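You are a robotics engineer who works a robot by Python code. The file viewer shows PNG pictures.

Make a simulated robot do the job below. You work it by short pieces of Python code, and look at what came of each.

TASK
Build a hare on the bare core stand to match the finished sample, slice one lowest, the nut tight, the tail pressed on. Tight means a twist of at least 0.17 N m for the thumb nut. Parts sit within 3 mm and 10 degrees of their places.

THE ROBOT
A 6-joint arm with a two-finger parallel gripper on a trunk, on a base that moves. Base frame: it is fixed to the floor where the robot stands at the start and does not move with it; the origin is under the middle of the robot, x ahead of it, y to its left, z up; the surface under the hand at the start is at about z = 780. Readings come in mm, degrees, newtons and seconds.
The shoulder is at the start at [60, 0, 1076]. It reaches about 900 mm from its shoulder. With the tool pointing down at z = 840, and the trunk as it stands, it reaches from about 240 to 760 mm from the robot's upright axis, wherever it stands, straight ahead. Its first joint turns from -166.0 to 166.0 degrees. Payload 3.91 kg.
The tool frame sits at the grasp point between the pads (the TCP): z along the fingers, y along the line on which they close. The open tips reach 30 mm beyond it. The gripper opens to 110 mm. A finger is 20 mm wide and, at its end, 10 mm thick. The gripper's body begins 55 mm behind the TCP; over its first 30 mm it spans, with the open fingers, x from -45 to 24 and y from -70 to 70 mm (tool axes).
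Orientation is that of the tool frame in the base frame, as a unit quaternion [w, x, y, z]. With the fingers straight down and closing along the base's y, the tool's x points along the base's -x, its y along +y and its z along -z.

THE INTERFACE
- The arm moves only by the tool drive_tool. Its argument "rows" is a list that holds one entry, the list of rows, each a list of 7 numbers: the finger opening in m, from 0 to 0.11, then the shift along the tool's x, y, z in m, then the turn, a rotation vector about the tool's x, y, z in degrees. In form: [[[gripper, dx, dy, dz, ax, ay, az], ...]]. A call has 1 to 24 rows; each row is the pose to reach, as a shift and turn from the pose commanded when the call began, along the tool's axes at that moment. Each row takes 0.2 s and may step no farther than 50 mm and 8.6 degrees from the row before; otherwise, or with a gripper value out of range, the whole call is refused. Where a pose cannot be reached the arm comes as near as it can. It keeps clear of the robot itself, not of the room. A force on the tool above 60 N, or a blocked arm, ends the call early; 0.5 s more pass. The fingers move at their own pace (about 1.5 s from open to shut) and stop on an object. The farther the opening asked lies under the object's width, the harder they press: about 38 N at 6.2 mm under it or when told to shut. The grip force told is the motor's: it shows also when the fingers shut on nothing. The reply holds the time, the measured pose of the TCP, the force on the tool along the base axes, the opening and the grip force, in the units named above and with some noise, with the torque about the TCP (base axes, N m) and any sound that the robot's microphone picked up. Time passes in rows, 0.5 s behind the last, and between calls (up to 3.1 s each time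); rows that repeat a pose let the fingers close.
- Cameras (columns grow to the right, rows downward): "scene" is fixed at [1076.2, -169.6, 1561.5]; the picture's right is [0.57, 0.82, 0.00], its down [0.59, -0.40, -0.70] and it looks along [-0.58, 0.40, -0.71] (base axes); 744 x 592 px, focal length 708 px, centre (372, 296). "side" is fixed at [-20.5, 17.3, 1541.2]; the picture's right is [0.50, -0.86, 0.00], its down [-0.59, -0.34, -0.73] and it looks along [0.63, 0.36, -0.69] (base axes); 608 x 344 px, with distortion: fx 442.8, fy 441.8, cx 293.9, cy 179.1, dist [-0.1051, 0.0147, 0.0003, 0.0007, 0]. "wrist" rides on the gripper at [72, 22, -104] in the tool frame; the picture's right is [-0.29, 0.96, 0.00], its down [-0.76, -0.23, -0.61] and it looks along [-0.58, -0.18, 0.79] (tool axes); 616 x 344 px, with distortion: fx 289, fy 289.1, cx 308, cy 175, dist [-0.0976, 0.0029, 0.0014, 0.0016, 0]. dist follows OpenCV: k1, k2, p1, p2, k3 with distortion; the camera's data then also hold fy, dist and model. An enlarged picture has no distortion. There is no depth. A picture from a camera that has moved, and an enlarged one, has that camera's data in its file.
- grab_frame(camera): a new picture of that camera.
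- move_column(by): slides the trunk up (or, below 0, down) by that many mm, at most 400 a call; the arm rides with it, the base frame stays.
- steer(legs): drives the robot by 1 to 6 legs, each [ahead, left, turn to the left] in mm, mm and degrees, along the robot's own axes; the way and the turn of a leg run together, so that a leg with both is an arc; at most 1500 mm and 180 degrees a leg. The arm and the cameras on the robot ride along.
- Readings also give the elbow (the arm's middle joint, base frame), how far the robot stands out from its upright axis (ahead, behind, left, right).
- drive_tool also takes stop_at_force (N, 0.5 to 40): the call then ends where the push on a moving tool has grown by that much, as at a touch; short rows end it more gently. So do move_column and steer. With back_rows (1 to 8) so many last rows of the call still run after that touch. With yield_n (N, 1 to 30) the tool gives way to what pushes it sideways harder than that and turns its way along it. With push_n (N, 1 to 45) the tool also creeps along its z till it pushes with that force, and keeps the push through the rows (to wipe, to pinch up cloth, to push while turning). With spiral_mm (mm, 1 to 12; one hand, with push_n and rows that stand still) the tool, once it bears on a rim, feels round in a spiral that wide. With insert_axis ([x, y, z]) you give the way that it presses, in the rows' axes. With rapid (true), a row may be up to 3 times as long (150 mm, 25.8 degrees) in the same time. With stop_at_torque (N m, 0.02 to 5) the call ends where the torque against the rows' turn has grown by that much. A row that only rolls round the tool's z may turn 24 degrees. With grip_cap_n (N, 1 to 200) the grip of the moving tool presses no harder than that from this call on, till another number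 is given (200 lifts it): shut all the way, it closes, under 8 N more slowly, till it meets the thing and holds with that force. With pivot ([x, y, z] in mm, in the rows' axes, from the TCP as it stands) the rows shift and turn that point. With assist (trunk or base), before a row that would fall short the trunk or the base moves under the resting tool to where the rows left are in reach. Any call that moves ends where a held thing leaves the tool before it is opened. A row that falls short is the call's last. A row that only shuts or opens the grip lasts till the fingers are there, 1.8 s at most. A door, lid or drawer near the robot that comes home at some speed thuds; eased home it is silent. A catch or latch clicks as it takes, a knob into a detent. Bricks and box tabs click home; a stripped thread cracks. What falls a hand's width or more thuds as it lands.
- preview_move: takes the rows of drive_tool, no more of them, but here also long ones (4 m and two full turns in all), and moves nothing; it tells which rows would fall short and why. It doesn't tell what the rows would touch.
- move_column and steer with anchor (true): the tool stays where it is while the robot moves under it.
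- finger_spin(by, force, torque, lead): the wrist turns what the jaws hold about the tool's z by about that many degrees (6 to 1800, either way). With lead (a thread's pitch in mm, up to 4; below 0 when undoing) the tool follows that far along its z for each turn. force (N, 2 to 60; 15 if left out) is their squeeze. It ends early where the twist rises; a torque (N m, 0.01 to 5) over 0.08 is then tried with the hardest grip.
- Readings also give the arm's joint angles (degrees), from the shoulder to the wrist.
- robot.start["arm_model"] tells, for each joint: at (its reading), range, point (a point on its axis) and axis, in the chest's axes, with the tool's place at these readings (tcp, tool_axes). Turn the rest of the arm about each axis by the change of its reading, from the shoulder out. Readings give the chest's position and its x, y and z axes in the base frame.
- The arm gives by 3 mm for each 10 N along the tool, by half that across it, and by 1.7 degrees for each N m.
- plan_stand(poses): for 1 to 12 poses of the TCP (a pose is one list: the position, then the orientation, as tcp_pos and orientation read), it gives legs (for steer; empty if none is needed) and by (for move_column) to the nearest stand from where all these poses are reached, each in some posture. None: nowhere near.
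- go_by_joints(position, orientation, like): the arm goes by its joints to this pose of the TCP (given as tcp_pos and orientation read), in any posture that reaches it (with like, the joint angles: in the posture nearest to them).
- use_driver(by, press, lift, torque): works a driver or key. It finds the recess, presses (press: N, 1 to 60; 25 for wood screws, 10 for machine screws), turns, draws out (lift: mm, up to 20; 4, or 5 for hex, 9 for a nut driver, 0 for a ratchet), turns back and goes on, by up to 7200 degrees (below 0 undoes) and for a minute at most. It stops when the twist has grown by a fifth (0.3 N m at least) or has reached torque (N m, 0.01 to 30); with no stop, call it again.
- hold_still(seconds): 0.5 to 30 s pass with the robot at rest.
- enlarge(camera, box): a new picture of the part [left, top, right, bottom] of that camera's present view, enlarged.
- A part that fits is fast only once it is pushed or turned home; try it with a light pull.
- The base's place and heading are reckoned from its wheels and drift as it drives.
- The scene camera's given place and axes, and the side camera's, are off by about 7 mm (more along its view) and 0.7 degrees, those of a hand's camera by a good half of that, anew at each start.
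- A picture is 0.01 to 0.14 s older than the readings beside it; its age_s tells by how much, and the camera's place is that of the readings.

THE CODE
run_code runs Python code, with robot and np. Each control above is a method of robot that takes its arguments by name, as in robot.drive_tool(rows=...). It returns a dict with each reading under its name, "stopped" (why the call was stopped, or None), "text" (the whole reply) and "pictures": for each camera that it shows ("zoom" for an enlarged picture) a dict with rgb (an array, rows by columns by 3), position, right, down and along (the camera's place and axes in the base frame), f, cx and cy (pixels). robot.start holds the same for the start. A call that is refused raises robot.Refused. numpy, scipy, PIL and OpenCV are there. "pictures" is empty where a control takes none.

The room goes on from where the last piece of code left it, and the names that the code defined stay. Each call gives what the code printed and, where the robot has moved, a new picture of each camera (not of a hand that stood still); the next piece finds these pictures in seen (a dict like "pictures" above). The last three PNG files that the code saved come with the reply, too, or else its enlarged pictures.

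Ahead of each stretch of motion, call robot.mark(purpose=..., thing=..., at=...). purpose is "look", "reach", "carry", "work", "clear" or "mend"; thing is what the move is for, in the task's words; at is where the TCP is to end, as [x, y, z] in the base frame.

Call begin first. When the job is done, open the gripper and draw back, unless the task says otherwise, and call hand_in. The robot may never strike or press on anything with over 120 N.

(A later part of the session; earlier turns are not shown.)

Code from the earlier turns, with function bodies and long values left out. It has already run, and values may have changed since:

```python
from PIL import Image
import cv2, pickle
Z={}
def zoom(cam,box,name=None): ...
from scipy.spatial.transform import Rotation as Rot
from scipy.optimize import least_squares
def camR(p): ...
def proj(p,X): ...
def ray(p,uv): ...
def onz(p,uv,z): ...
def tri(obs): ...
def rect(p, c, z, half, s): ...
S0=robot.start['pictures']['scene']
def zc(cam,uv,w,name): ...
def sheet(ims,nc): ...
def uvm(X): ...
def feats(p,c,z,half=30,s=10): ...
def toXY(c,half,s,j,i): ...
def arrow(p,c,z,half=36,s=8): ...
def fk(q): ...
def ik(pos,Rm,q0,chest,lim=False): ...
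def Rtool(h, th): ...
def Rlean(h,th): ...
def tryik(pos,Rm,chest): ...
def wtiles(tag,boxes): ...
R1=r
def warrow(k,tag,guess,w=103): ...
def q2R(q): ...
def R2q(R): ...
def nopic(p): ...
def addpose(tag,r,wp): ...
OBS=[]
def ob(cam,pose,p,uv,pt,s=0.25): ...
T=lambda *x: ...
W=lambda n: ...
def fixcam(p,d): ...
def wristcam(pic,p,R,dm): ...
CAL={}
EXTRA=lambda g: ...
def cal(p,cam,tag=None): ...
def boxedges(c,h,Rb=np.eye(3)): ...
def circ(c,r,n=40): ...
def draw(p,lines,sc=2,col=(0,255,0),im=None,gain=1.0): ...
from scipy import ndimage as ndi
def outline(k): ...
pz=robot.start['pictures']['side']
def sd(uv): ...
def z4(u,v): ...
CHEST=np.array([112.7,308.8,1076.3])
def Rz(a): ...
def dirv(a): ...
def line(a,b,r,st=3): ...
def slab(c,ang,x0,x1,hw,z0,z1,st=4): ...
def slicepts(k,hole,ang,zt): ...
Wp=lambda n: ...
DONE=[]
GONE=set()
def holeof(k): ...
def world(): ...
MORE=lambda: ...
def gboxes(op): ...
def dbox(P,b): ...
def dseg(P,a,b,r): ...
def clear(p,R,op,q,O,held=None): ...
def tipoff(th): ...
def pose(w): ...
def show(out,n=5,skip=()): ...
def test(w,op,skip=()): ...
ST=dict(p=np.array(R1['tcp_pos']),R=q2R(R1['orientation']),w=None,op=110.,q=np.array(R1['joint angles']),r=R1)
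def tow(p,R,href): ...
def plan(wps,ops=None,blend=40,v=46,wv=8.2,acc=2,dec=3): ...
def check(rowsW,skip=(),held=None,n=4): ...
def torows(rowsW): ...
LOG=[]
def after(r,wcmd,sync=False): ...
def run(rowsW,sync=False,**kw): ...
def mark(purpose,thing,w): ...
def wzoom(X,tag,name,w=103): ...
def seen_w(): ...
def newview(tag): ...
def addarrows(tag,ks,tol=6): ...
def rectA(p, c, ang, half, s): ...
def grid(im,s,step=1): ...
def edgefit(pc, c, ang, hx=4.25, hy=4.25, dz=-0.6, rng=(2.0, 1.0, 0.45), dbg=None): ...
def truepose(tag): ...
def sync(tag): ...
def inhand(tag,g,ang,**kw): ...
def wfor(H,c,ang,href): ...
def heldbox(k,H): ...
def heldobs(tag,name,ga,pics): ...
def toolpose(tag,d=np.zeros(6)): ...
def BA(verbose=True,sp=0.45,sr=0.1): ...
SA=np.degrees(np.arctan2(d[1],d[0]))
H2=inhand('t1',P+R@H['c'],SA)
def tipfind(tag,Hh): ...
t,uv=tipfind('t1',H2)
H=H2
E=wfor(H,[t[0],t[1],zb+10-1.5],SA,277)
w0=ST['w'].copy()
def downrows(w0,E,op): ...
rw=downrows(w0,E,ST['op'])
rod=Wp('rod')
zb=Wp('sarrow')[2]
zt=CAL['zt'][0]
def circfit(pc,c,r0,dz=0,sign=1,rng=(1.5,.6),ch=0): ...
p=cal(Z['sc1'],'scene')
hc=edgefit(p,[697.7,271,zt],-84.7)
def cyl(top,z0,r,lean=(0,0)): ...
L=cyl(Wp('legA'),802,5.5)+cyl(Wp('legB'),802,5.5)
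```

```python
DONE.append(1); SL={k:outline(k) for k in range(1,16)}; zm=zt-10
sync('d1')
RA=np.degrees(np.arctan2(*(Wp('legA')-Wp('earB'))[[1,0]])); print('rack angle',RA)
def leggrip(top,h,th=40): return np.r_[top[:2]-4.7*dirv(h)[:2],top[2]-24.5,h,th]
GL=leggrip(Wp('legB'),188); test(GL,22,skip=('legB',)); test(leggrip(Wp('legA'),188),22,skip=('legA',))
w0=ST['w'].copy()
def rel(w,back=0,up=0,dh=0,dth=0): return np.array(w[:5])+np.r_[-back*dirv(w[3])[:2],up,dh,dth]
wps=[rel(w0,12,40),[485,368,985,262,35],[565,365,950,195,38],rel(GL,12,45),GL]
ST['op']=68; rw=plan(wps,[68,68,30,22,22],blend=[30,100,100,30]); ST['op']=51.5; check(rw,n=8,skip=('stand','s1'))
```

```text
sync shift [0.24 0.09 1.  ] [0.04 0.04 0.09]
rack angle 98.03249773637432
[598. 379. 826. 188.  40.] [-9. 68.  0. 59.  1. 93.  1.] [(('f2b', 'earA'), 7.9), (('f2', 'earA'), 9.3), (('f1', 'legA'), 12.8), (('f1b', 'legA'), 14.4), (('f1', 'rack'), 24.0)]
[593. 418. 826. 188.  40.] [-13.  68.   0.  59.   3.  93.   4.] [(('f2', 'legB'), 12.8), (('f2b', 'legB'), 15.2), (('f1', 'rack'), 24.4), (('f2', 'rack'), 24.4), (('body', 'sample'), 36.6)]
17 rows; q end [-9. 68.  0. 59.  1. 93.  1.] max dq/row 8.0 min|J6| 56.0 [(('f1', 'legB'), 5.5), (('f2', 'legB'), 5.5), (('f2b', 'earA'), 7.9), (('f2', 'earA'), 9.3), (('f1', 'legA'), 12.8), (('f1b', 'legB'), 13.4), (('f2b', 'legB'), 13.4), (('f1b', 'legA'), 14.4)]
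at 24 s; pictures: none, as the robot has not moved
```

```python
def show(out,n=5,skip=()):
    best={}
    for k,v in out.items():
        if any(s==k or s in k for s in skip): continue
        if k[1] not in best or v<best[k[1]][1]: best[k[1]]=(k[0],v)
    return ' '.join(f'{o}/{g}:{v:.1f}' for o,(g,v) in sorted(best.items(),key=lambda t:t[1][1])[:n])
def release(op,thing,wnext):
    mark('clear',thing,wnext)
    return np.r_[ST['w'],op]
def planfrom(op0,*a,**k):
    o=ST['op']; ST['op']=op0; rw=plan(*a,**k); ST['op']=o; return rw
GL=leggrip(Wp('legA'),188)
wps=[rel(w0,12,40),[485,368,985,262,35],[565,385,950,195,38],rel(GL,8,45),GL]
rw=planfrom(68,wps,[68,68,30,22,22],blend=[30,100,100,30]); check(rw,n=9,skip=('stand','s1'))
```

```text
17 rows; q end [-13.  68.   0.  59.   3.  93.   4.] max dq/row 8.0 min|J6| 56.0 legA/f1:5.5 legB/f2:12.8 rod/f1:23.4 rack/f1:24.4 mat/f1:26.7 sample/rail:29.9 earA/f2b:44.8 s6/motor:53.1 s10/f1b:59.0
at 24 s; pictures: none, as the robot has not moved
```

```python
def letgo(op,thing,wto):
    rw=planfrom(op,[wto],[op],acc=1,dec=1); rw=np.r_[[np.r_[ST['w'],op]],rw]
    mark('clear',thing,wto); return run(rw)
r=letgo(68,'slice one',rel(w0,12,45))
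rw=plan(wps[1:],[68,30,22,22],blend=[100,100,30],acc=1); check(rw,n=6,skip=('stand','s1'))
mark('reach','first leg',GL); r=run(np.r_[rw,[[*GL,7]]])
newview('gl1'); wzoom(Wp('legA'),'gl1','gl1_t'); zc('scene',proj(cal(S0,'scene'),[478,370,815]),124,'gl1_sc')
```

```text
t 25.8 tip [478.4 366.5 851.8 277.9  45. ] err [-1.1  0.7 -0.5] [ 0.08  0.11 -0.02] F [0.0, 0.1, 0.2] M [-0.01, 0.02, 0.0] op 67.6 0.0 chestz 1076.3  joints allow a turn about the tool's z of: [190.0, -140.0]
15 rows; q end [-13.  68.   0.  59.   3.  93.   4.] max dq/row 8.0 min|J6| 61.0 legA/f1:5.5 legB/f2:12.8 rod/f1:23.3 rack/f1:24.4 sample/rail:29.9 mat/f1:37.4
t 29.9 tip [595.1 418.6 825.  188.2  40. ] err [ 2.3  1.  -1.5] [ 0.04 -0.04  0.16] F [1.5, 1.9, 0.1] M [0.08, -0.12, -0.01] op 10.6 23.6 chestz 1075.4  joints allow a turn about the tool's z of: [160.0, -170.0]
gl1 cam in tool [  74.4   22.  -103.6] rot diff [-0.22  0.01  0.05]
at 30 s; pictures: scene, wrist, side, 143_zoom.png, 144_zoom.png
```

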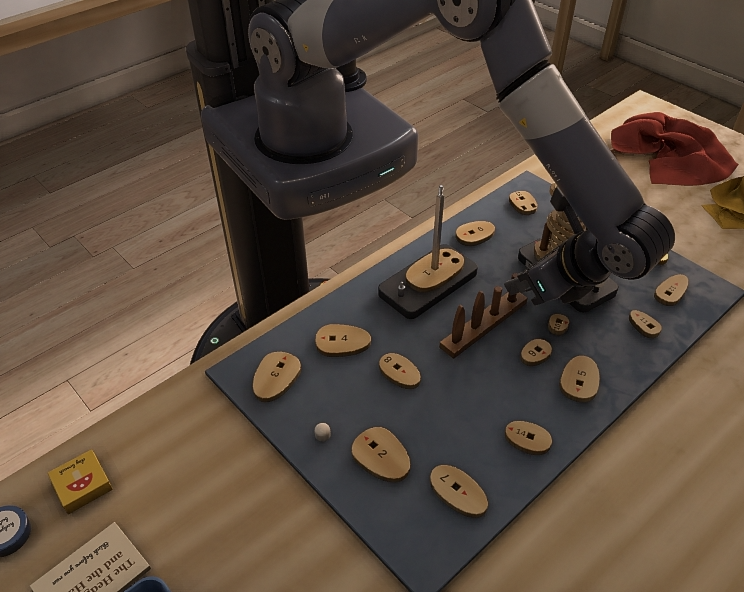

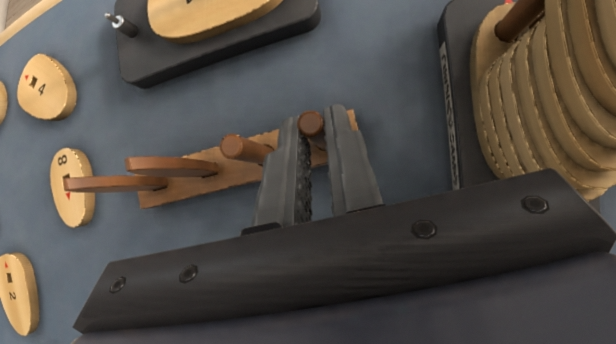

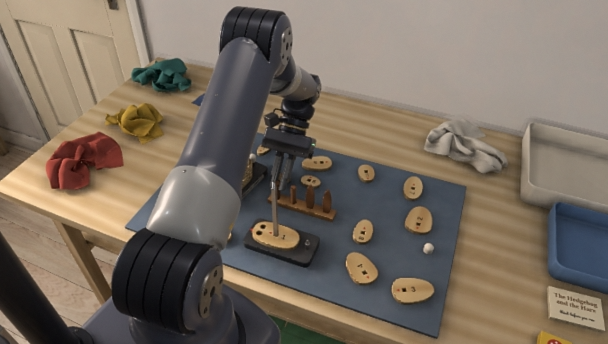

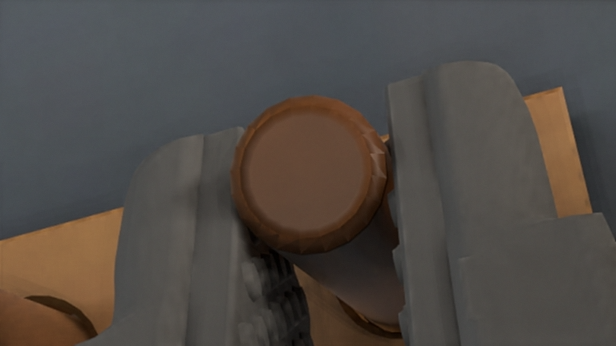

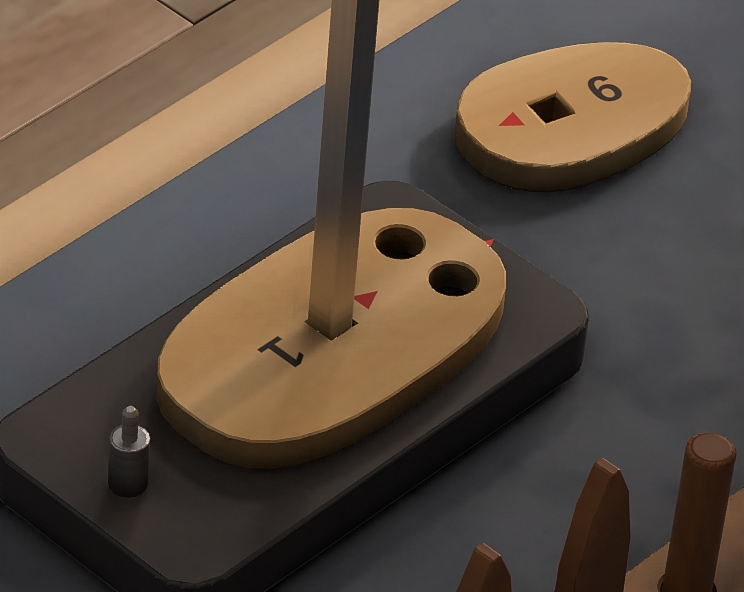

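```python
addarrows('gl1',[4,8,2],5)
wzoom(Wp('pin'),'gl1','gl1_pin'); print(proj(cal(Z['gl1_pin'],'wrist','gl1'),Wp('pin')))
p=cal(Z['gl1_sc'],'scene'); LH=[]
for sy in(1,-1):
    c,rr,n=circfit(p,np.r_[rod[:2],zb+10]+Rz(SA)@[35,9.5*sy,0],6.23,dz=-.6); LH.append(c); print(c.round(2),(Rz(SA).T@(c-rod)).round(2),rr,n)
```

```text
4 [0.74 1.11 0.  ] 20.5
8 [0.13 0.86 0.  ] 22.7
[329.22791207 118.93480049]
[466.72 387.8  817.06] [  35.64    9.38 -153.41] 6.7659363957327825 45
[485.52 390.42 817.06] [  35.64   -9.6  -153.41] 6.756161427680163 47
at 30 s; pictures: 146_zoom.png, 147_zoom.png, 148_zoom.png
```

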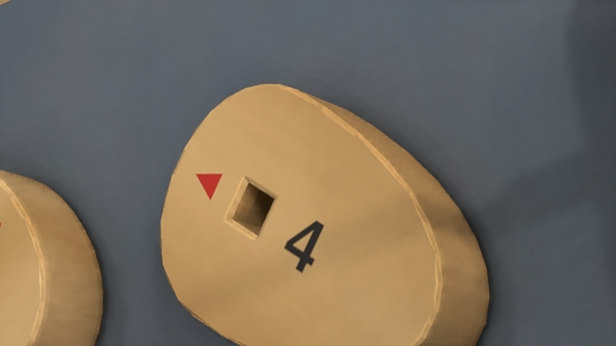

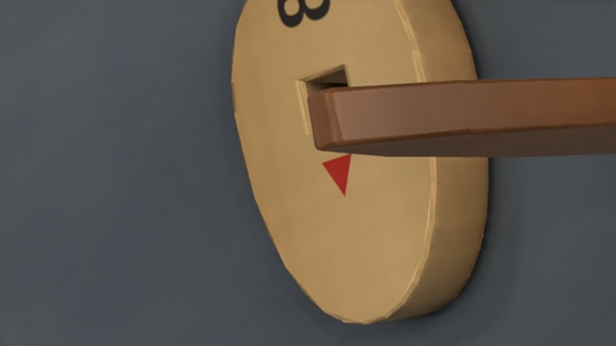

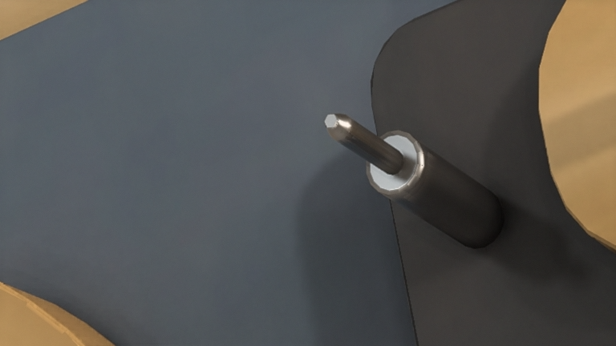

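```python
OBS[:]=[o for o in OBS if not(o[1]=='gl1' and o[4]==('A',8))]
ob('wrist','gl1',Z['gl1_pin'],(331,121),W('pin'),.2); BA(0); rod=Wp('rod'); zb=Wp('sarrow')[2]; zt=CAL['zt'][0]
def leghand(tag,guess):
    pc=cal(Z[tag+'_t'],'wrist',tag); P,R=truepose(tag)
    c,rr,n=circfit(pc,guess,4.6,sign=0,rng=(.8,.35),ch=2); print('top',c.round(2),rr,n,'from rack place',(c-guess).round(2))
    return dict(c=R.T@(c-P),R=R.T@Rz(SA))
pc=cal(Z['gl1_t'],'wrist','gl1'); g=onz(pc,(307,171),Wp('legA')[2]); print(g-Wp('legA'))
HL=leghand('gl1',g); print(HL['c']); sync('gl1'); GONE.add('legA')
def legbox(HL): return (HL['c']+HL['R']@[0,0,-30],np.array([5,5,30]),HL['R'])
LHN=[np.r_[rod[:2],zb+10]+Rz(SA)@[35.1,9.5*sy,0] for sy in (1,-1)]
LEN=59.6
HOV=wfor(HL,LHN[0]+[0,0,LEN+4],SA,188); w0=ST['w'].copy(); print(w0,HOV)
wps=[rel(w0,0,52),rel(HOV,0,22),HOV]
rw=plan(wps,blend=[30,18],v=35); check(rw,held=legbox(HL),n=7,skip=(('held','rack'),('held','mat')))
```

```text
rms 0.172 worst [('wrist', 'w2', ('W', 'earB'), 0.42), ('side', 'w1', ('T', (-10, 55, 30)), 0.9), ('side', 'w1', ('S', (1, -2)), 0.36), ('side', None, ('W', 'pin'), 0.33)]
[-0.4298021  -0.15665142  0.        ]
top [587.81 416.67 850.95] 4.364598725982598 51 from rack place [ 0.05 -0.16  0.  ]
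[11.68217274 -0.24680786 14.44823261]
sync shift [ 1.5   0.23 -1.38] [ 0.04 -0.    0.03]
[594.32730479 417.85821442 825.10253234 188.03282005  39.98975671] [473.19351066 388.43394212 854.78043151 188.03282005  39.98975671]
8 rows; q end [-13.  52.   0.  89.   3.  78.   3.] max dq/row 8.0 min|J6| 78.0 s1/held:5.9 rod/f2b:11.2 stand/held:13.6 legB/f2:20.3 sample/body:28.4 rack/f2:29.3 mat/f1:42.3
at 30 s; pictures: none, as the robot has not moved
```

```python
mark('carry','first leg',HOV-[0,0,14,0,0]); r=run(rw)
newview('hl1'); P,R=truepose('hl1'); top=P+R@HL['c']; print('top',top,'hole',LHN[0])
def legviews(tag,hole,top):
    a=zc('scene',proj(cal(S0,'scene'),hole+[0,0,20]),124,tag+'_sc'); b=zc('side',proj(cal(pz,'side'),hole+[0,0,20]),101,tag+'_sd')
    L=[circ(top-[0,0,LEN-1],6),circ(top-[0,0,1],6),circ(hole,6.85)]
    for d in np.arange(0,360,90): pass
    i1=draw(cal(a,'scene'),L,sc=2,gain=1.6); i2=draw(cal(b,'side'),L,sc=2,gain=1.3)
    Image.fromarray(i1[250:950,400:1100]).save('o1.png'); Image.fromarray(i2[:,250:950]).save('o2.png')
legviews('hl1',LHN[0],top)
wzoom(LHN[1],'hl1','hl1_o',w=150)
```

```text
t 31.8 tip [471.8 387.3 854.9 188.2  40.4] err [-1.2 -1.1  0. ] [-0.09  0.36  0.17] F [-0.1, -0.2, -0.5] M [-0.02, 0.02, 0.02] op 10.6 23.1 chestz 1075.4  joints allow a turn about the tool's z of: [170.0, -170.0]
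hl1 cam in tool [  73.6   23.5 -103.4] rot diff [-0.16 -0.03  0.06]
top [465.07381665 386.26556489 880.60865894] hole [466.67528483 387.26480392 817.02962581]
at 32 s; pictures: scene, wrist, side, o1.png, o2.png
```

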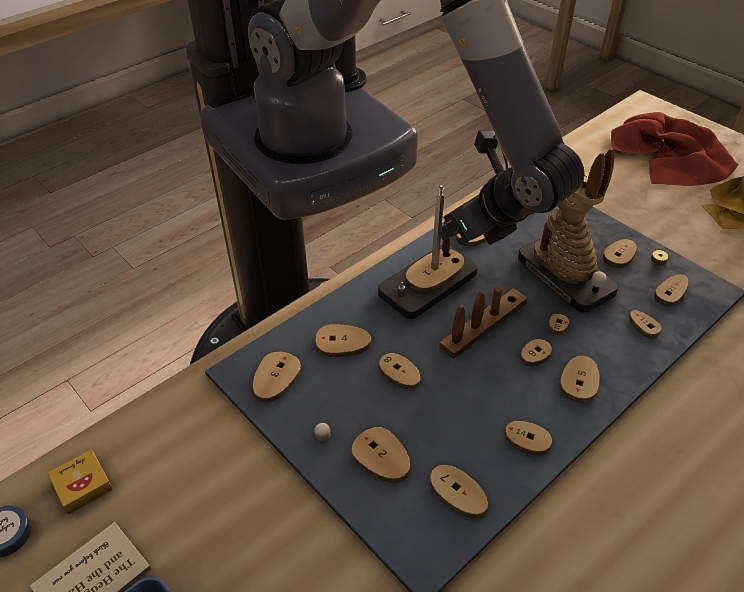

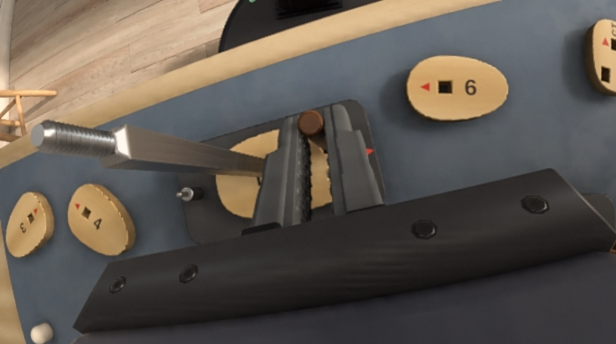

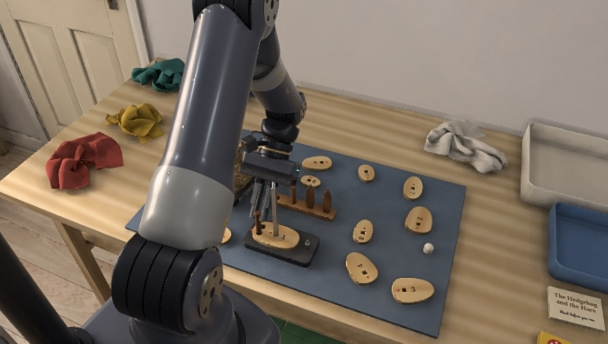

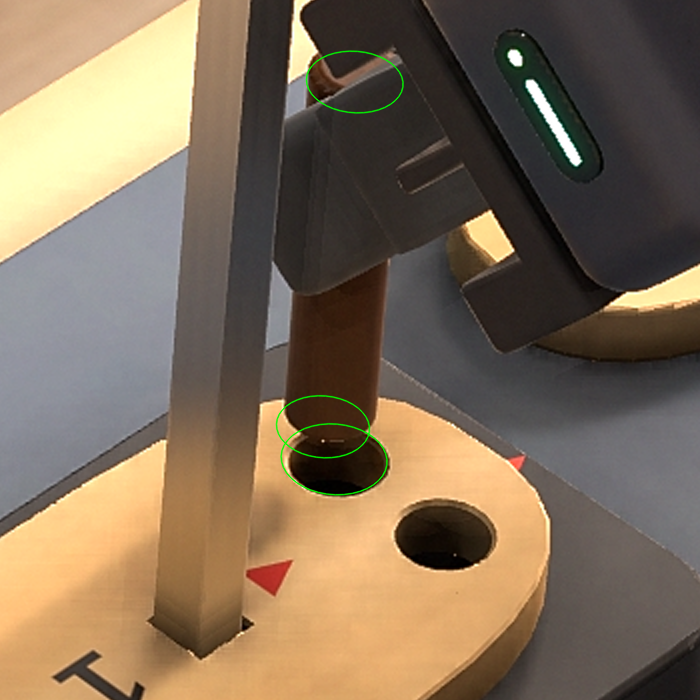

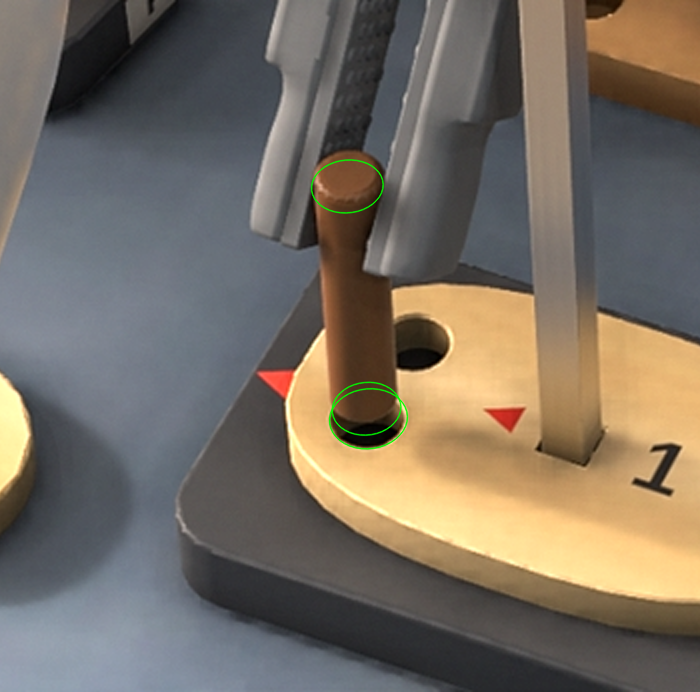

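```python
addarrows('hl1',[6,4,3],5); sync('hl1'); w0=ST['w'].copy()
E=w0+[1.0,0.4,-17,0,0]
rw=[np.r_[E[:2],w0[2]-d,E[3:],ST['op']] for d in (1.5,4,7,10,12.5,14.5,16,17)]
r=run(rw,stop_at_force=5)
```

```text
6 [-0.53  0.04  0.  ] 21.4
4 [-0.08  0.37  0.  ] 20.8
3 [-0.02  0.5   0.  ] 20.7
sync shift [-1.58 -0.97 -0.13] [-0.05  0.35  0.09]
t 34.1 tip [474.  389.2 840.5 188.1  40.4] err [1.6 1.3 2.7] [ 0.03  0.02 -0.07] F [-0.9, -0.4, 2.5] M [-0.01, 0.08, -0.03] op 10.6 22.8 chestz 1076.8 stopped in row 8: the force on the tool changed by as much as was asked; the commanded pose now lies on the row's line, as far along as the tool got joints allow a turn about the tool's z of: [170.0, -170.0] stopped in row 8: the force on the tool changed by as much as was asked; the commanded pose now lies on the row's line, as far along as the tool got
at 34 s; pictures: scene, wrist, side, 155_zoom.png, 156_zoom.png, 157_zoom.png
```

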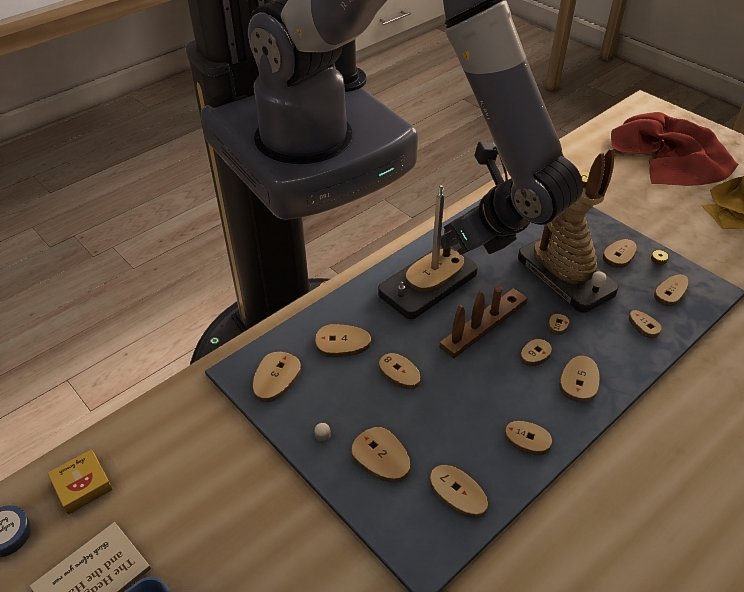

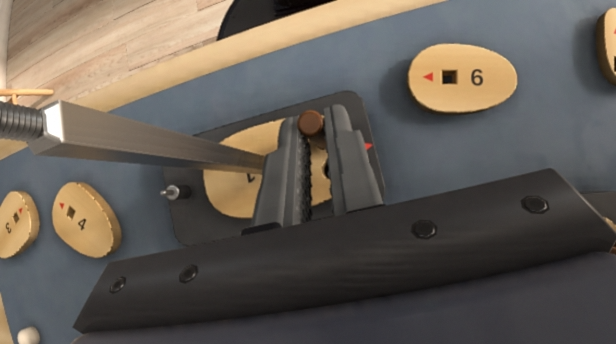

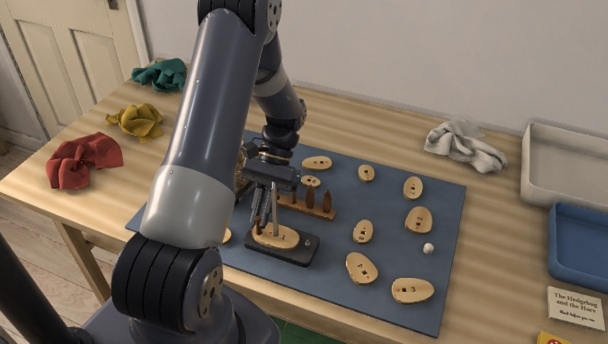

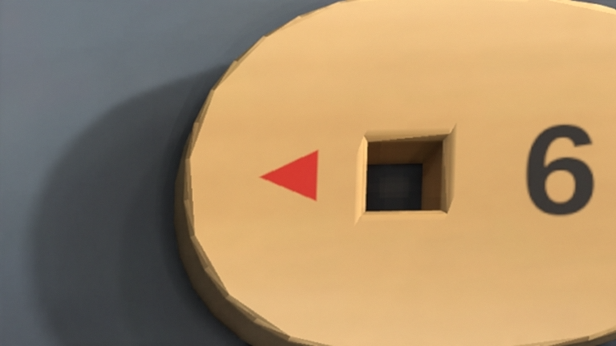

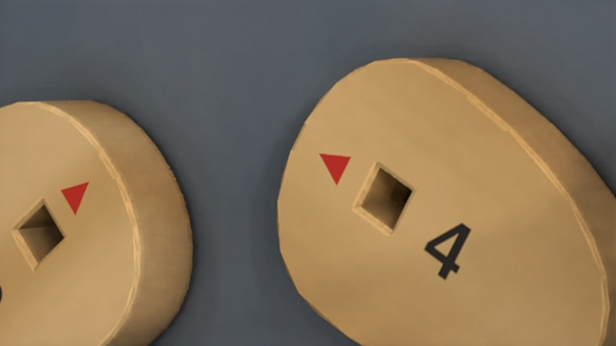

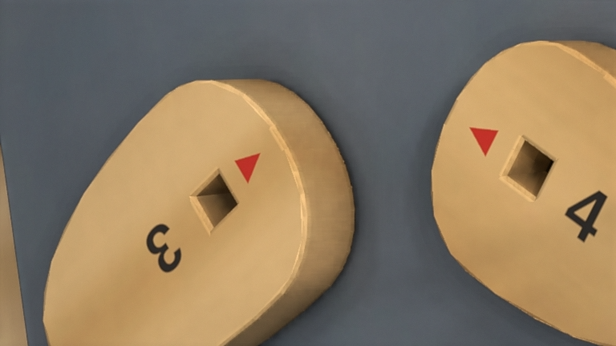

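```python
def after(r,wcmd,sync=False):
    pm,Rm=np.array(r['tcp_pos']),q2R(r['orientation']); p,R=pose(wcmd)
    ST.update(q=np.array(r['joint angles']),r=r,op=float(wcmd[5]))
    pe=0.65*pm+0.35*(fk(ST['q'])[0]+CHEST+[1.4,0.6,-1.0])
    if r['stopped'] or sync: ST.update(p=pe,R=Rm,w=tow(pe,Rm,wcmd[3]))
    else: ST.update(p=p,R=R,w=np.array(wcmd[:5]))
    LOG.append(r); ST['pe']=pe; ST['Rm']=Rm
    known=('time_s','tcp_pos','orientation','ft_force','moment','opening','finger_force','joint angles','elbow','trunk travel','robot x','stands out','chest','joints allow','stopped')
    extra=[l for l in r['text'].split('\n') if not l.startswith(known)]
    print('t',r['time_s'],'tip',tow(pe,Rm,wcmd[3]).round(1),'err',(pe-p).round(1),Rot.from_matrix(Rm@R.T).as_rotvec(degrees=True).round(2),'F',r['ft_force'],'M',r['moment'],'op',r['opening'],r['finger_force'],'chest',r['chest position'],(r['stopped'] or '')[:70],*extra)
    return r
LEGS=[LHN[0]]
MORE=lambda:{f'leg{i}':line(h,h+[0,0,45],6) for i,h in enumerate(LEGS)}
w0=ST['w'].copy(); GL=leggrip(Wp('legB'),188)
c1=rel(w0,28,38)
check(planfrom(19,[c1],[19]),n=4)
r=letgo(19,'first leg',c1)
rw=plan([rel(GL,-6,58),GL],[21,21],blend=[35],acc=1,dec=3.5,v=38); check(rw,n=6)
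mark('reach','second leg',GL); r=run(np.r_[rw,[[*GL,7]]])
newview('gl2'); wzoom(Wp('legB'),'gl2','gl2_t'); zc('scene',proj(cal(S0,'scene'),[478,370,835]),124,'gl2_sc')
```

```text
3 rows; q end [-12.  52.   0.  83.   3.  85.   3.] max dq/row 4.0 min|J6| 78.0 leg0/f2:-0.3 rod/f2b:8.5 s1/f1:29.6 stand/f1:39.5
t 35.3 tip [500.5 393.  878.3 188.1  39.8] err [-1.5  0.1 -0.1] [-0.29 -0.64  0.01] F [-0.4, 0.6, -0.1] M [-0.01, 0.03, 0.01] op 19.2 0.1 chest [113.6, 311.4, 1076.8] 
6 rows; q end [-9. 68.  0. 59.  1. 93.  1.] max dq/row 8.0 min|J6| 86.0 legB/f2:5.0 earA/f2b:8.3 rod/f2:19.3 rack/f1:24.0 mat/f1:37.0 leg0/f1:37.6
t 37.7 tip [597.2 378.4 826.4 188.   39.5] err [-1.2 -0.3  0.5] [-0.11 -0.52 -0.01] F [-0.2, 1.7, 0.2] M [0.03, 0.03, -0.04] op 10.4 19.7 chest [113.9, 311.4, 1076.9] 
gl2 cam in tool [  73.    22.7 -105.2] rot diff [0.04 0.11 0.09]
at 38 s; pictures: scene, wrist, side, 163_zoom.png, 164_zoom.png
```

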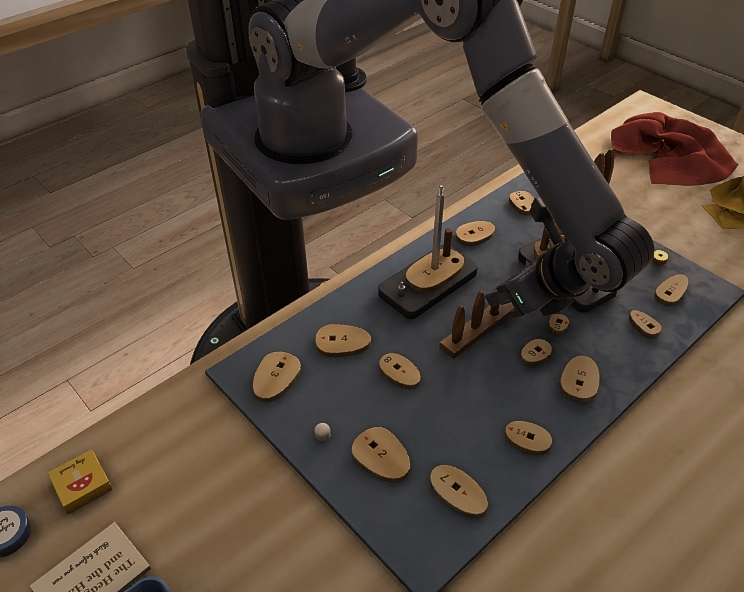

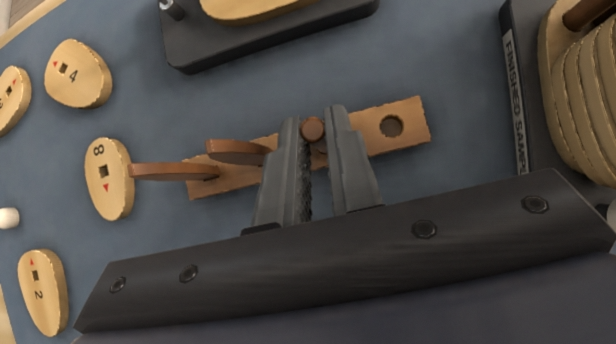

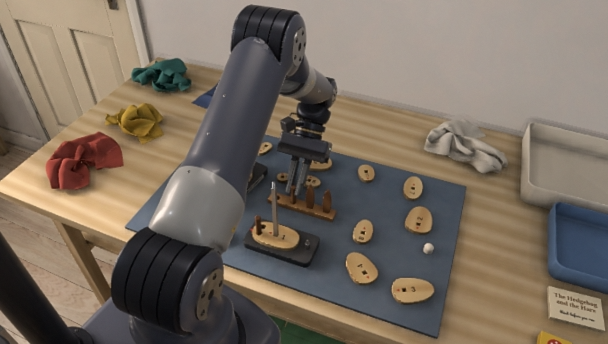

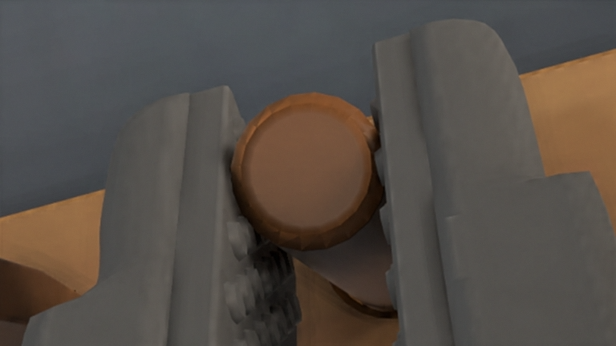

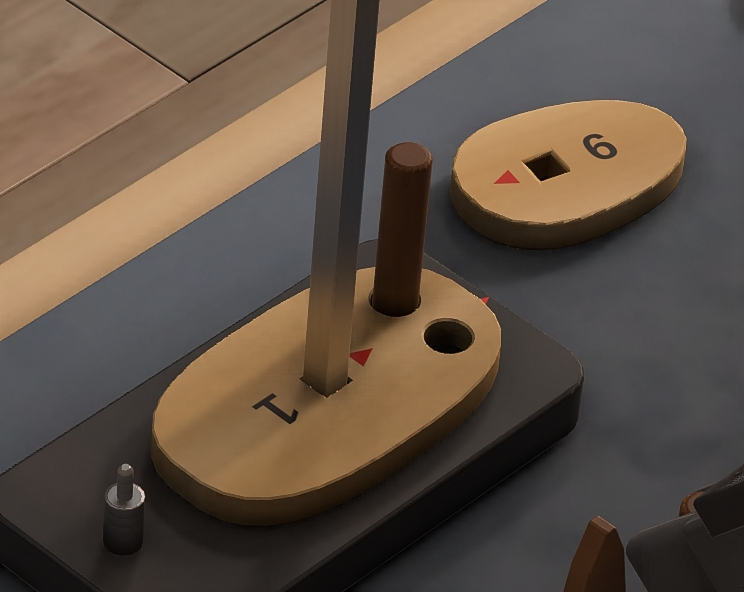

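```python
for r_ in [R1]+LOG:
    print(r_['time_s'],r_['chest position'],r_['robot x, y, heading'],np.round(r_['chest axes'][0],4),np.round(r_['chest axes'][2],4),'read-fk-chest',(np.array(r_['tcp_pos'])-np.array(r_['chest axes']).T@fk(r_['joint angles'])[0]-r_['chest position']).round(1),'read-fk',(np.array(r_['tcp_pos'])-fk(r_['joint angles'])[0]-CHEST).round(1))
addarrows('gl2',[4,8,2,3],5)
```

```text
2.2 [112.7, 308.8, 1076.3] [109.9, 307.5, 0.2] [ 1.      0.0009 -0.0004] [ 0.0004 -0.0001  1.    ] read-fk-chest [ 1.4  1.2 -1.3] read-fk [ 1.5  1.6 -1.5]
5.3 [113.2, 309.1, 1076.3] [109.9, 307.4, 0.1] [ 1.      0.0009 -0.0009] [0.0009 0.0002 1.    ] read-fk-chest [ 1.5 -0.5  0.6] read-fk [1.9 0.3 0.2]
7.2 [113.1, 309.1, 1076.2] [109.9, 307.4, 0.1] [ 1.      0.0009 -0.0012] [0.0012 0.     1.    ] read-fk-chest [ 2.1 -0.8 -0.2] read-fk [ 2.3  0.1 -1. ]
8.8 [113.1, 309.1, 1076.2] [109.9, 307.4, 0.1] [ 1.      0.0009 -0.0012] [0.0012 0.     1.    ] read-fk-chest [ 0.5 -0.1 -0.2] read-fk [ 0.6  0.7 -1. ]
10.9 [112.9, 309.3, 1076.2] [109.9, 307.4, 0.1] [ 1.      0.0008 -0.001 ] [0.001  0.0002 1.    ] read-fk-chest [ 1.8 -1.1 -0.6] read-fk [ 1.9 -0.2 -1.2]
15.7 [112.7, 309.6, 1076.3] [109.9, 307.4, 0.1] [ 1.      0.0009 -0.0004] [0.0004 0.0009 1.    ] read-fk-chest [ 0.9 -0.2 -1. ] read-fk [ 0.8  0.9 -1.2]
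16.6 [112.8, 309.6, 1076.3] [109.9, 307.4, 0.1] [ 1.      0.0008 -0.0005] [0.0005 0.0009 1.    ] read-fk-chest [ 0.3  1.6 -0.3] read-fk [ 0.3  2.6 -0.5]
23.7 [112.7, 309.7, 1076.4] [109.9, 307.4, 0.1] [ 1.      0.0008 -0.0004] [0.0004 0.001  1.    ] read-fk-chest [-0.3  0.5 -0.8] read-fk [-0.4  1.4 -0.9]
25.8 [112.7, 309.7, 1076.3] [109.9, 307.4, 0.1] [ 1.      0.0008 -0.0005] [0.0005 0.001  1.    ] read-fk-chest [ 0.4  0.1 -0.1] read-fk [ 0.3  1.1 -0.3]
29.9 [115.2, 309.8, 1075.4] [109.9, 307.4, 0.2] [ 1.      0.0009 -0.0013] [0.0013 0.0009 1.    ] read-fk-chest [0.3 1.6 0.3] read-fk [ 2.4  2.9 -1.4]
31.8 [114.8, 309.6, 1075.4] [109.9, 307.4, 0.1] [ 1.      0.0009 -0.001 ] [0.001  0.0007 1.    ] read-fk-chest [-0.4 -0.1  0. ] read-fk [ 1.4  0.9 -1.3]
34.1 [113.5, 311.4, 1076.8] [109.9, 307.4, 0.1] [ 1.      0.0009 -0.0008] [0.0008 0.0007 1.    ] read-fk-chest [ 1.6 -0.7 -0.1] read-fk [2.2 2.1 0. ]
35.3 [113.6, 311.4, 1076.8] [109.9, 307.4, 0.1] [ 1.      0.0009 -0.0009] [0.0009 0.0007 1.    ] read-fk-chest [-0.4 -1.4 -1.1] read-fk [ 0.3  1.5 -1. ]
37.7 [113.9, 311.4, 1076.9] [109.9, 307.4, 0.1] [ 1.      0.0008 -0.0011] [0.0011 0.0007 1.    ] read-fk-chest [ 0.2 -0.9 -0.5] read-fk [ 1.1  1.9 -0.5]
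4 [-0.68  0.4   0.  ] 20.7
8 [-0.64  0.21  0.  ] 21.2
2 [-0.72  0.18  0.  ] 20.8
3 [-0.67  0.53  0.  ] 20.8
at 38 s; pictures: 167_zoom.png, 168_zoom.png, 169_zoom.png
```

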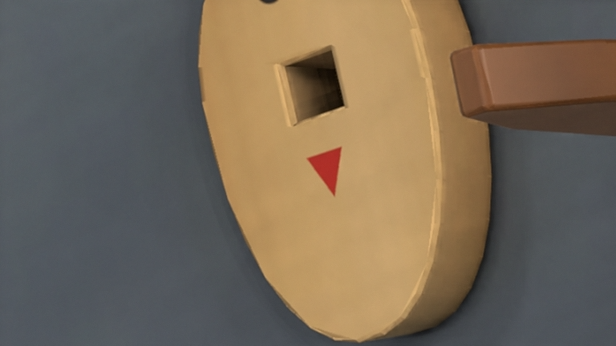

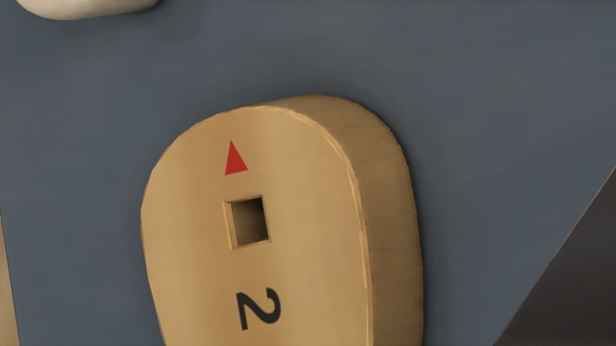

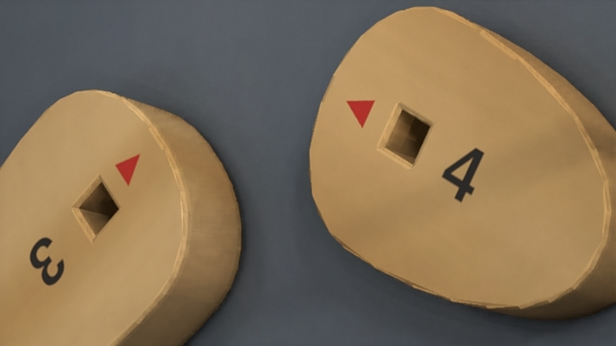

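```python
BA(0); rod=Wp('rod'); zb=Wp('sarrow')[2]; zt=CAL['zt'][0]
pc=cal(Z['gl2_t'],'wrist','gl2'); g=onz(pc,(305,166),Wp('legB')[2]); print(g-Wp('legB'))
HL=leghand('gl2',g); print(HL['c']); sync('gl2'); GONE.add('legB')
LHN=[np.r_[rod[:2],zb+10]+Rz(SA)@[35.1,9.5*sy,0] for sy in (1,-1)]
LEN=59.2
HOV=wfor(HL,LHN[1]+[0,0,LEN+3],SA,188); w0=ST['w'].copy(); print(w0,HOV)
wps=[rel(w0,0,58),rel(HOV,0,28),HOV]
rw=plan(wps,blend=[28,16],v=35,dec=3.5); check(rw,held=legbox(HL),n=7,skip=(('held','rack'),('held','mat')))
mark('carry','second leg',HOV-[0,0,13,0,0]); r=run(rw)
newview('hl2'); addarrows('hl2',[6,4,3],5); BA(0)
P,R=truepose('hl2'); top=P+R@HL['c']; print('top',top,'hole',LHN[1]); legviews('hl2',LHN[1],top)
```

```text
rms 0.167 worst [('wrist', 'w2', ('W', 'earB'), 0.41), ('side', 'w1', ('T', (-10, 55, 30)), 0.91), ('side', 'w1', ('S', (1, -2)), 0.37), ('side', 'w1', ('S', (1, -1)), 0.34)]
[-0.18861835 -0.35675183  0.        ]
top [592.72 378.09 850.61] 5.016504740701576 43 from rack place [-0.44  0.35  0.  ]
[ 8.97694505  0.35679589 14.27639613]
sync shift [-0.96 -0.33  0.5 ] [-0.17 -0.46  0.02]
[597.35514763 378.27973544 826.40185629 188.02209051  39.56524534] [490.01247292 390.24336608 855.13337887 188.02209051  39.56524534]
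8 rows; q end [-12.  53.   0.  86.   3.  80.   3.] max dq/row 8.0 min|J6| 80.0 leg0/f1:4.5 s1/held:4.9 stand/held:12.2 rod/f2:15.0 earA/f2b:16.3 rack/f1:30.5 mat/f1:43.5
t 39.7 tip [490.  390.5 854.8 188.   39.4] err [-0.1  0.2 -0.2] [ 0.2  -0.17 -0.04] F [0.5, -0.4, -0.3] M [0.03, 0.0, -0.03] op 10.3 19.8 chest [113.7, 311.4, 1076.8] 
hl2 cam in tool [  73.6   21.5 -105.4] rot diff [-0.06  0.03 -0.01]
6 [-0.62  0.93  0.  ] 21.3
4 [-0.67  1.15  0.  ] 20.9
3 [-0.7   1.27  0.  ] 20.7
rms 0.167 worst [('wrist', 'w2', ('W', 'earB'), 0.41), ('side', 'w1', ('T', (-10, 55, 30)), 0.94), ('side', 'w1', ('S', (1, -2)), 0.37), ('side', 'w1', ('S', (1, -1)), 0.35)]
top [485.56088273 389.59021569 879.02553556] hole [485.39376139 389.95275437 817.14218953]
at 40 s; pictures: scene, wrist, side, o1.png, o2.png
```

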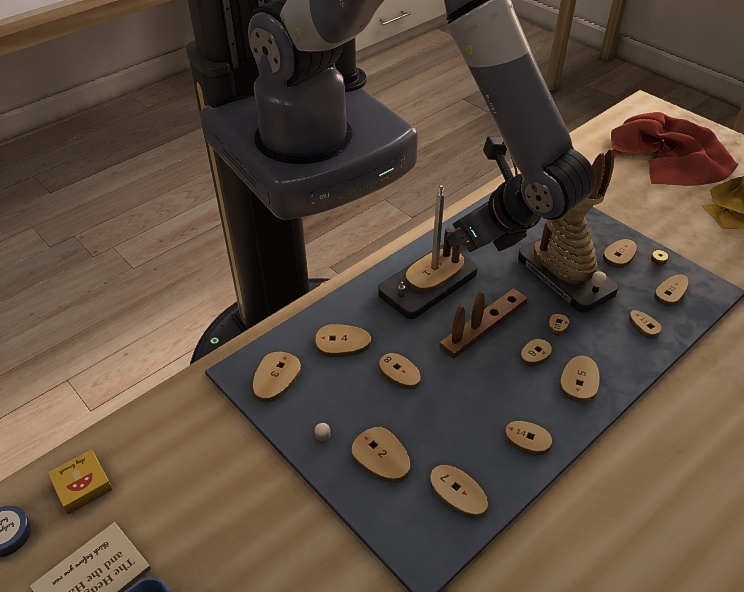

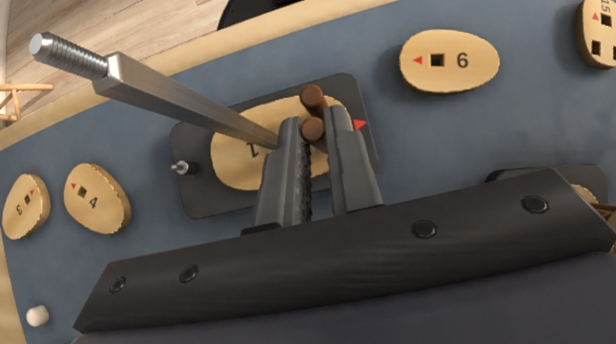

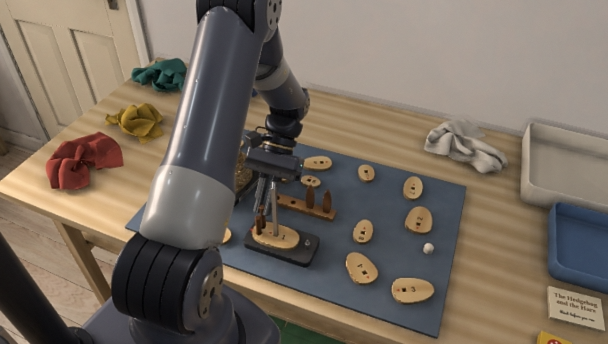

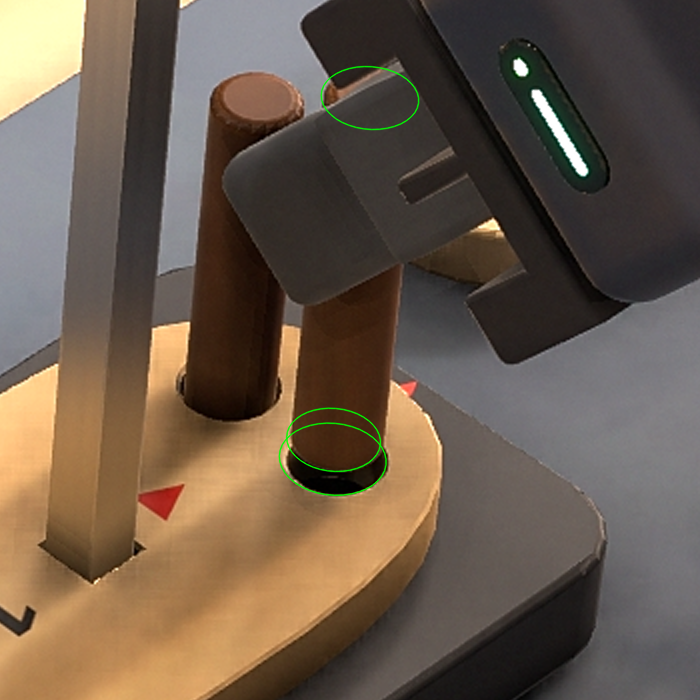

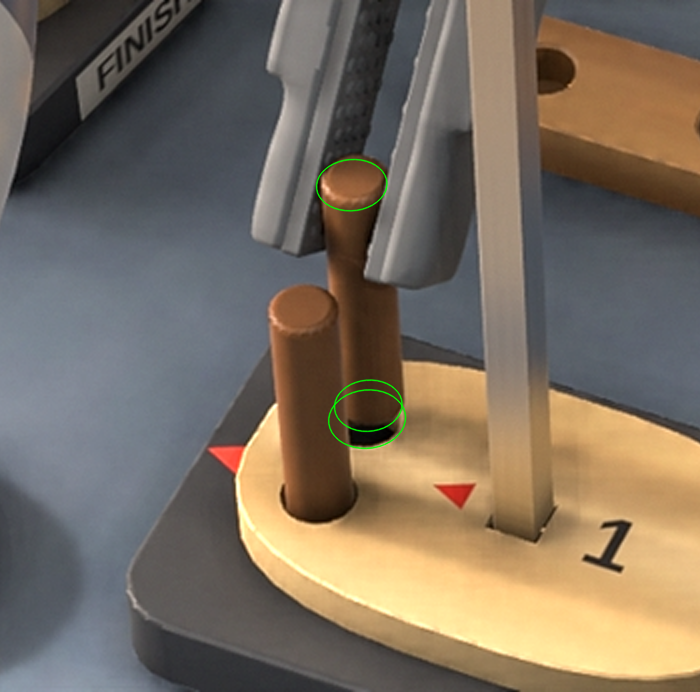

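```python
w0=ST['w'].copy()
E=w0+[-0.6,0.0,-15,0,0]
rw=[np.r_[E[:2],w0[2]-d,E[3:],ST['op']] for d in (1.5,4,7,10,12,13.3,14.5)]
r=run(rw,stop_at_force=5)
```

```text
t 41.1 tip [489.6 389.  850.3 188.   39.4] err [ 0.1 -1.3  9.7] [ 0.2  -0.17 -0.04] F [0.9, 0.0, 0.3] M [-0.02, -0.02, -0.02] op 10.3 19.2 chest [113.6, 311.4, 1076.8] stopped in row 5: the force on the tool changed by as much as was aske
at 41 s; pictures: scene, wrist, side
```

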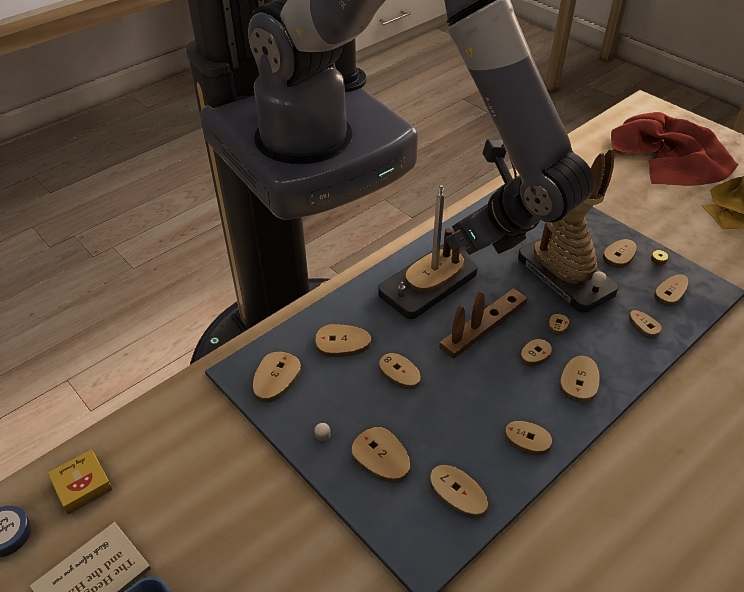

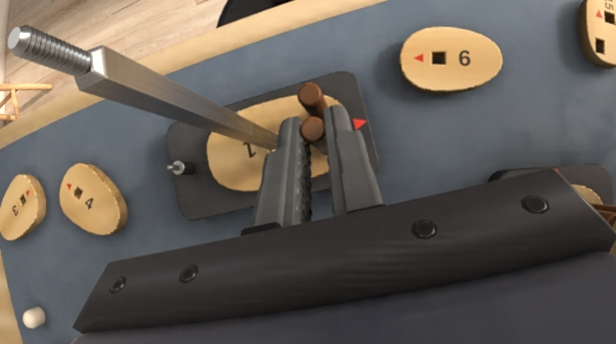

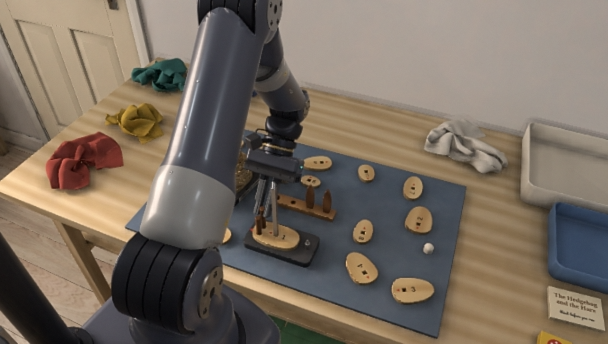

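```python
print(r['text'])
newview('il2'); addarrows('il2',[6,4,3],5); BA(0)
P,R=truepose('il2'); top=P+R@HL['c']; print('top',top,'hole',LHN[1]); legviews('il2',LHN[1],top)
p=wzoom(top,'il2','il2_t'); Image.fromarray(cv2.resize(p['rgb'],None,fx=2,fy=2,interpolation=cv2.INTER_CUBIC)).save('o3.png')
```

```text
time_s: 41.1
tcp_pos: [500.5, 390.5, 879.6]
orientation: [-0.336, -0.066, 0.939, -0.022]
ft_force: [0.9, 0.0, 0.3]
moment: [-0.02, -0.02, -0.02]
opening: 10.3
finger_force: 19.2
joint angles: [-12.2, 53.5, 0.0, 86.7, 2.9, 79.0, 2.6]
elbow: [441.1, 367.7, 1313.2]
joints allow a turn about the tool's z of: [170.0, -170.0]
trunk travel left (down, up): [-516.0, 74.0]
robot x, y, heading: [109.9, 307.4, 0.1]
stands out: [577.0, 296.0, 296.0, 296.0]
chest position: [113.6, 311.4, 1076.8]
chest axes: [[1.0, 0.0008, -0.0009], [-0.0008, 1.0, -0.0007], [0.0009, 0.0007, 1.0]]
stopped in row 5: the force on the tool changed by as much as was asked; the commanded pose now lies on the row's line, as far along as the tool got
il2 cam in tool [  74.3   24.5 -105.4] rot diff [-0.05 -0.01 -0.02]
6 [-0.71 -0.53  0.  ] 21.4
4 [-0.75 -0.18  0.  ] 20.8
3 [-0.73 -0.05  0.  ] 20.7
rms 0.164 worst [('wrist', 'w2', ('W', 'earB'), 0.41), ('side', 'w1', ('T', (-10, 55, 30)), 0.94), ('side', 'w1', ('S', (1, -2)), 0.37), ('side', 'w1', ('S', (1, -1)), 0.35)]
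top [485.14330156 389.43542807 874.71095142] hole [485.39376139 389.95275437 817.14218953]
at 41 s; pictures: o1.png, o2.png, o3.png
```

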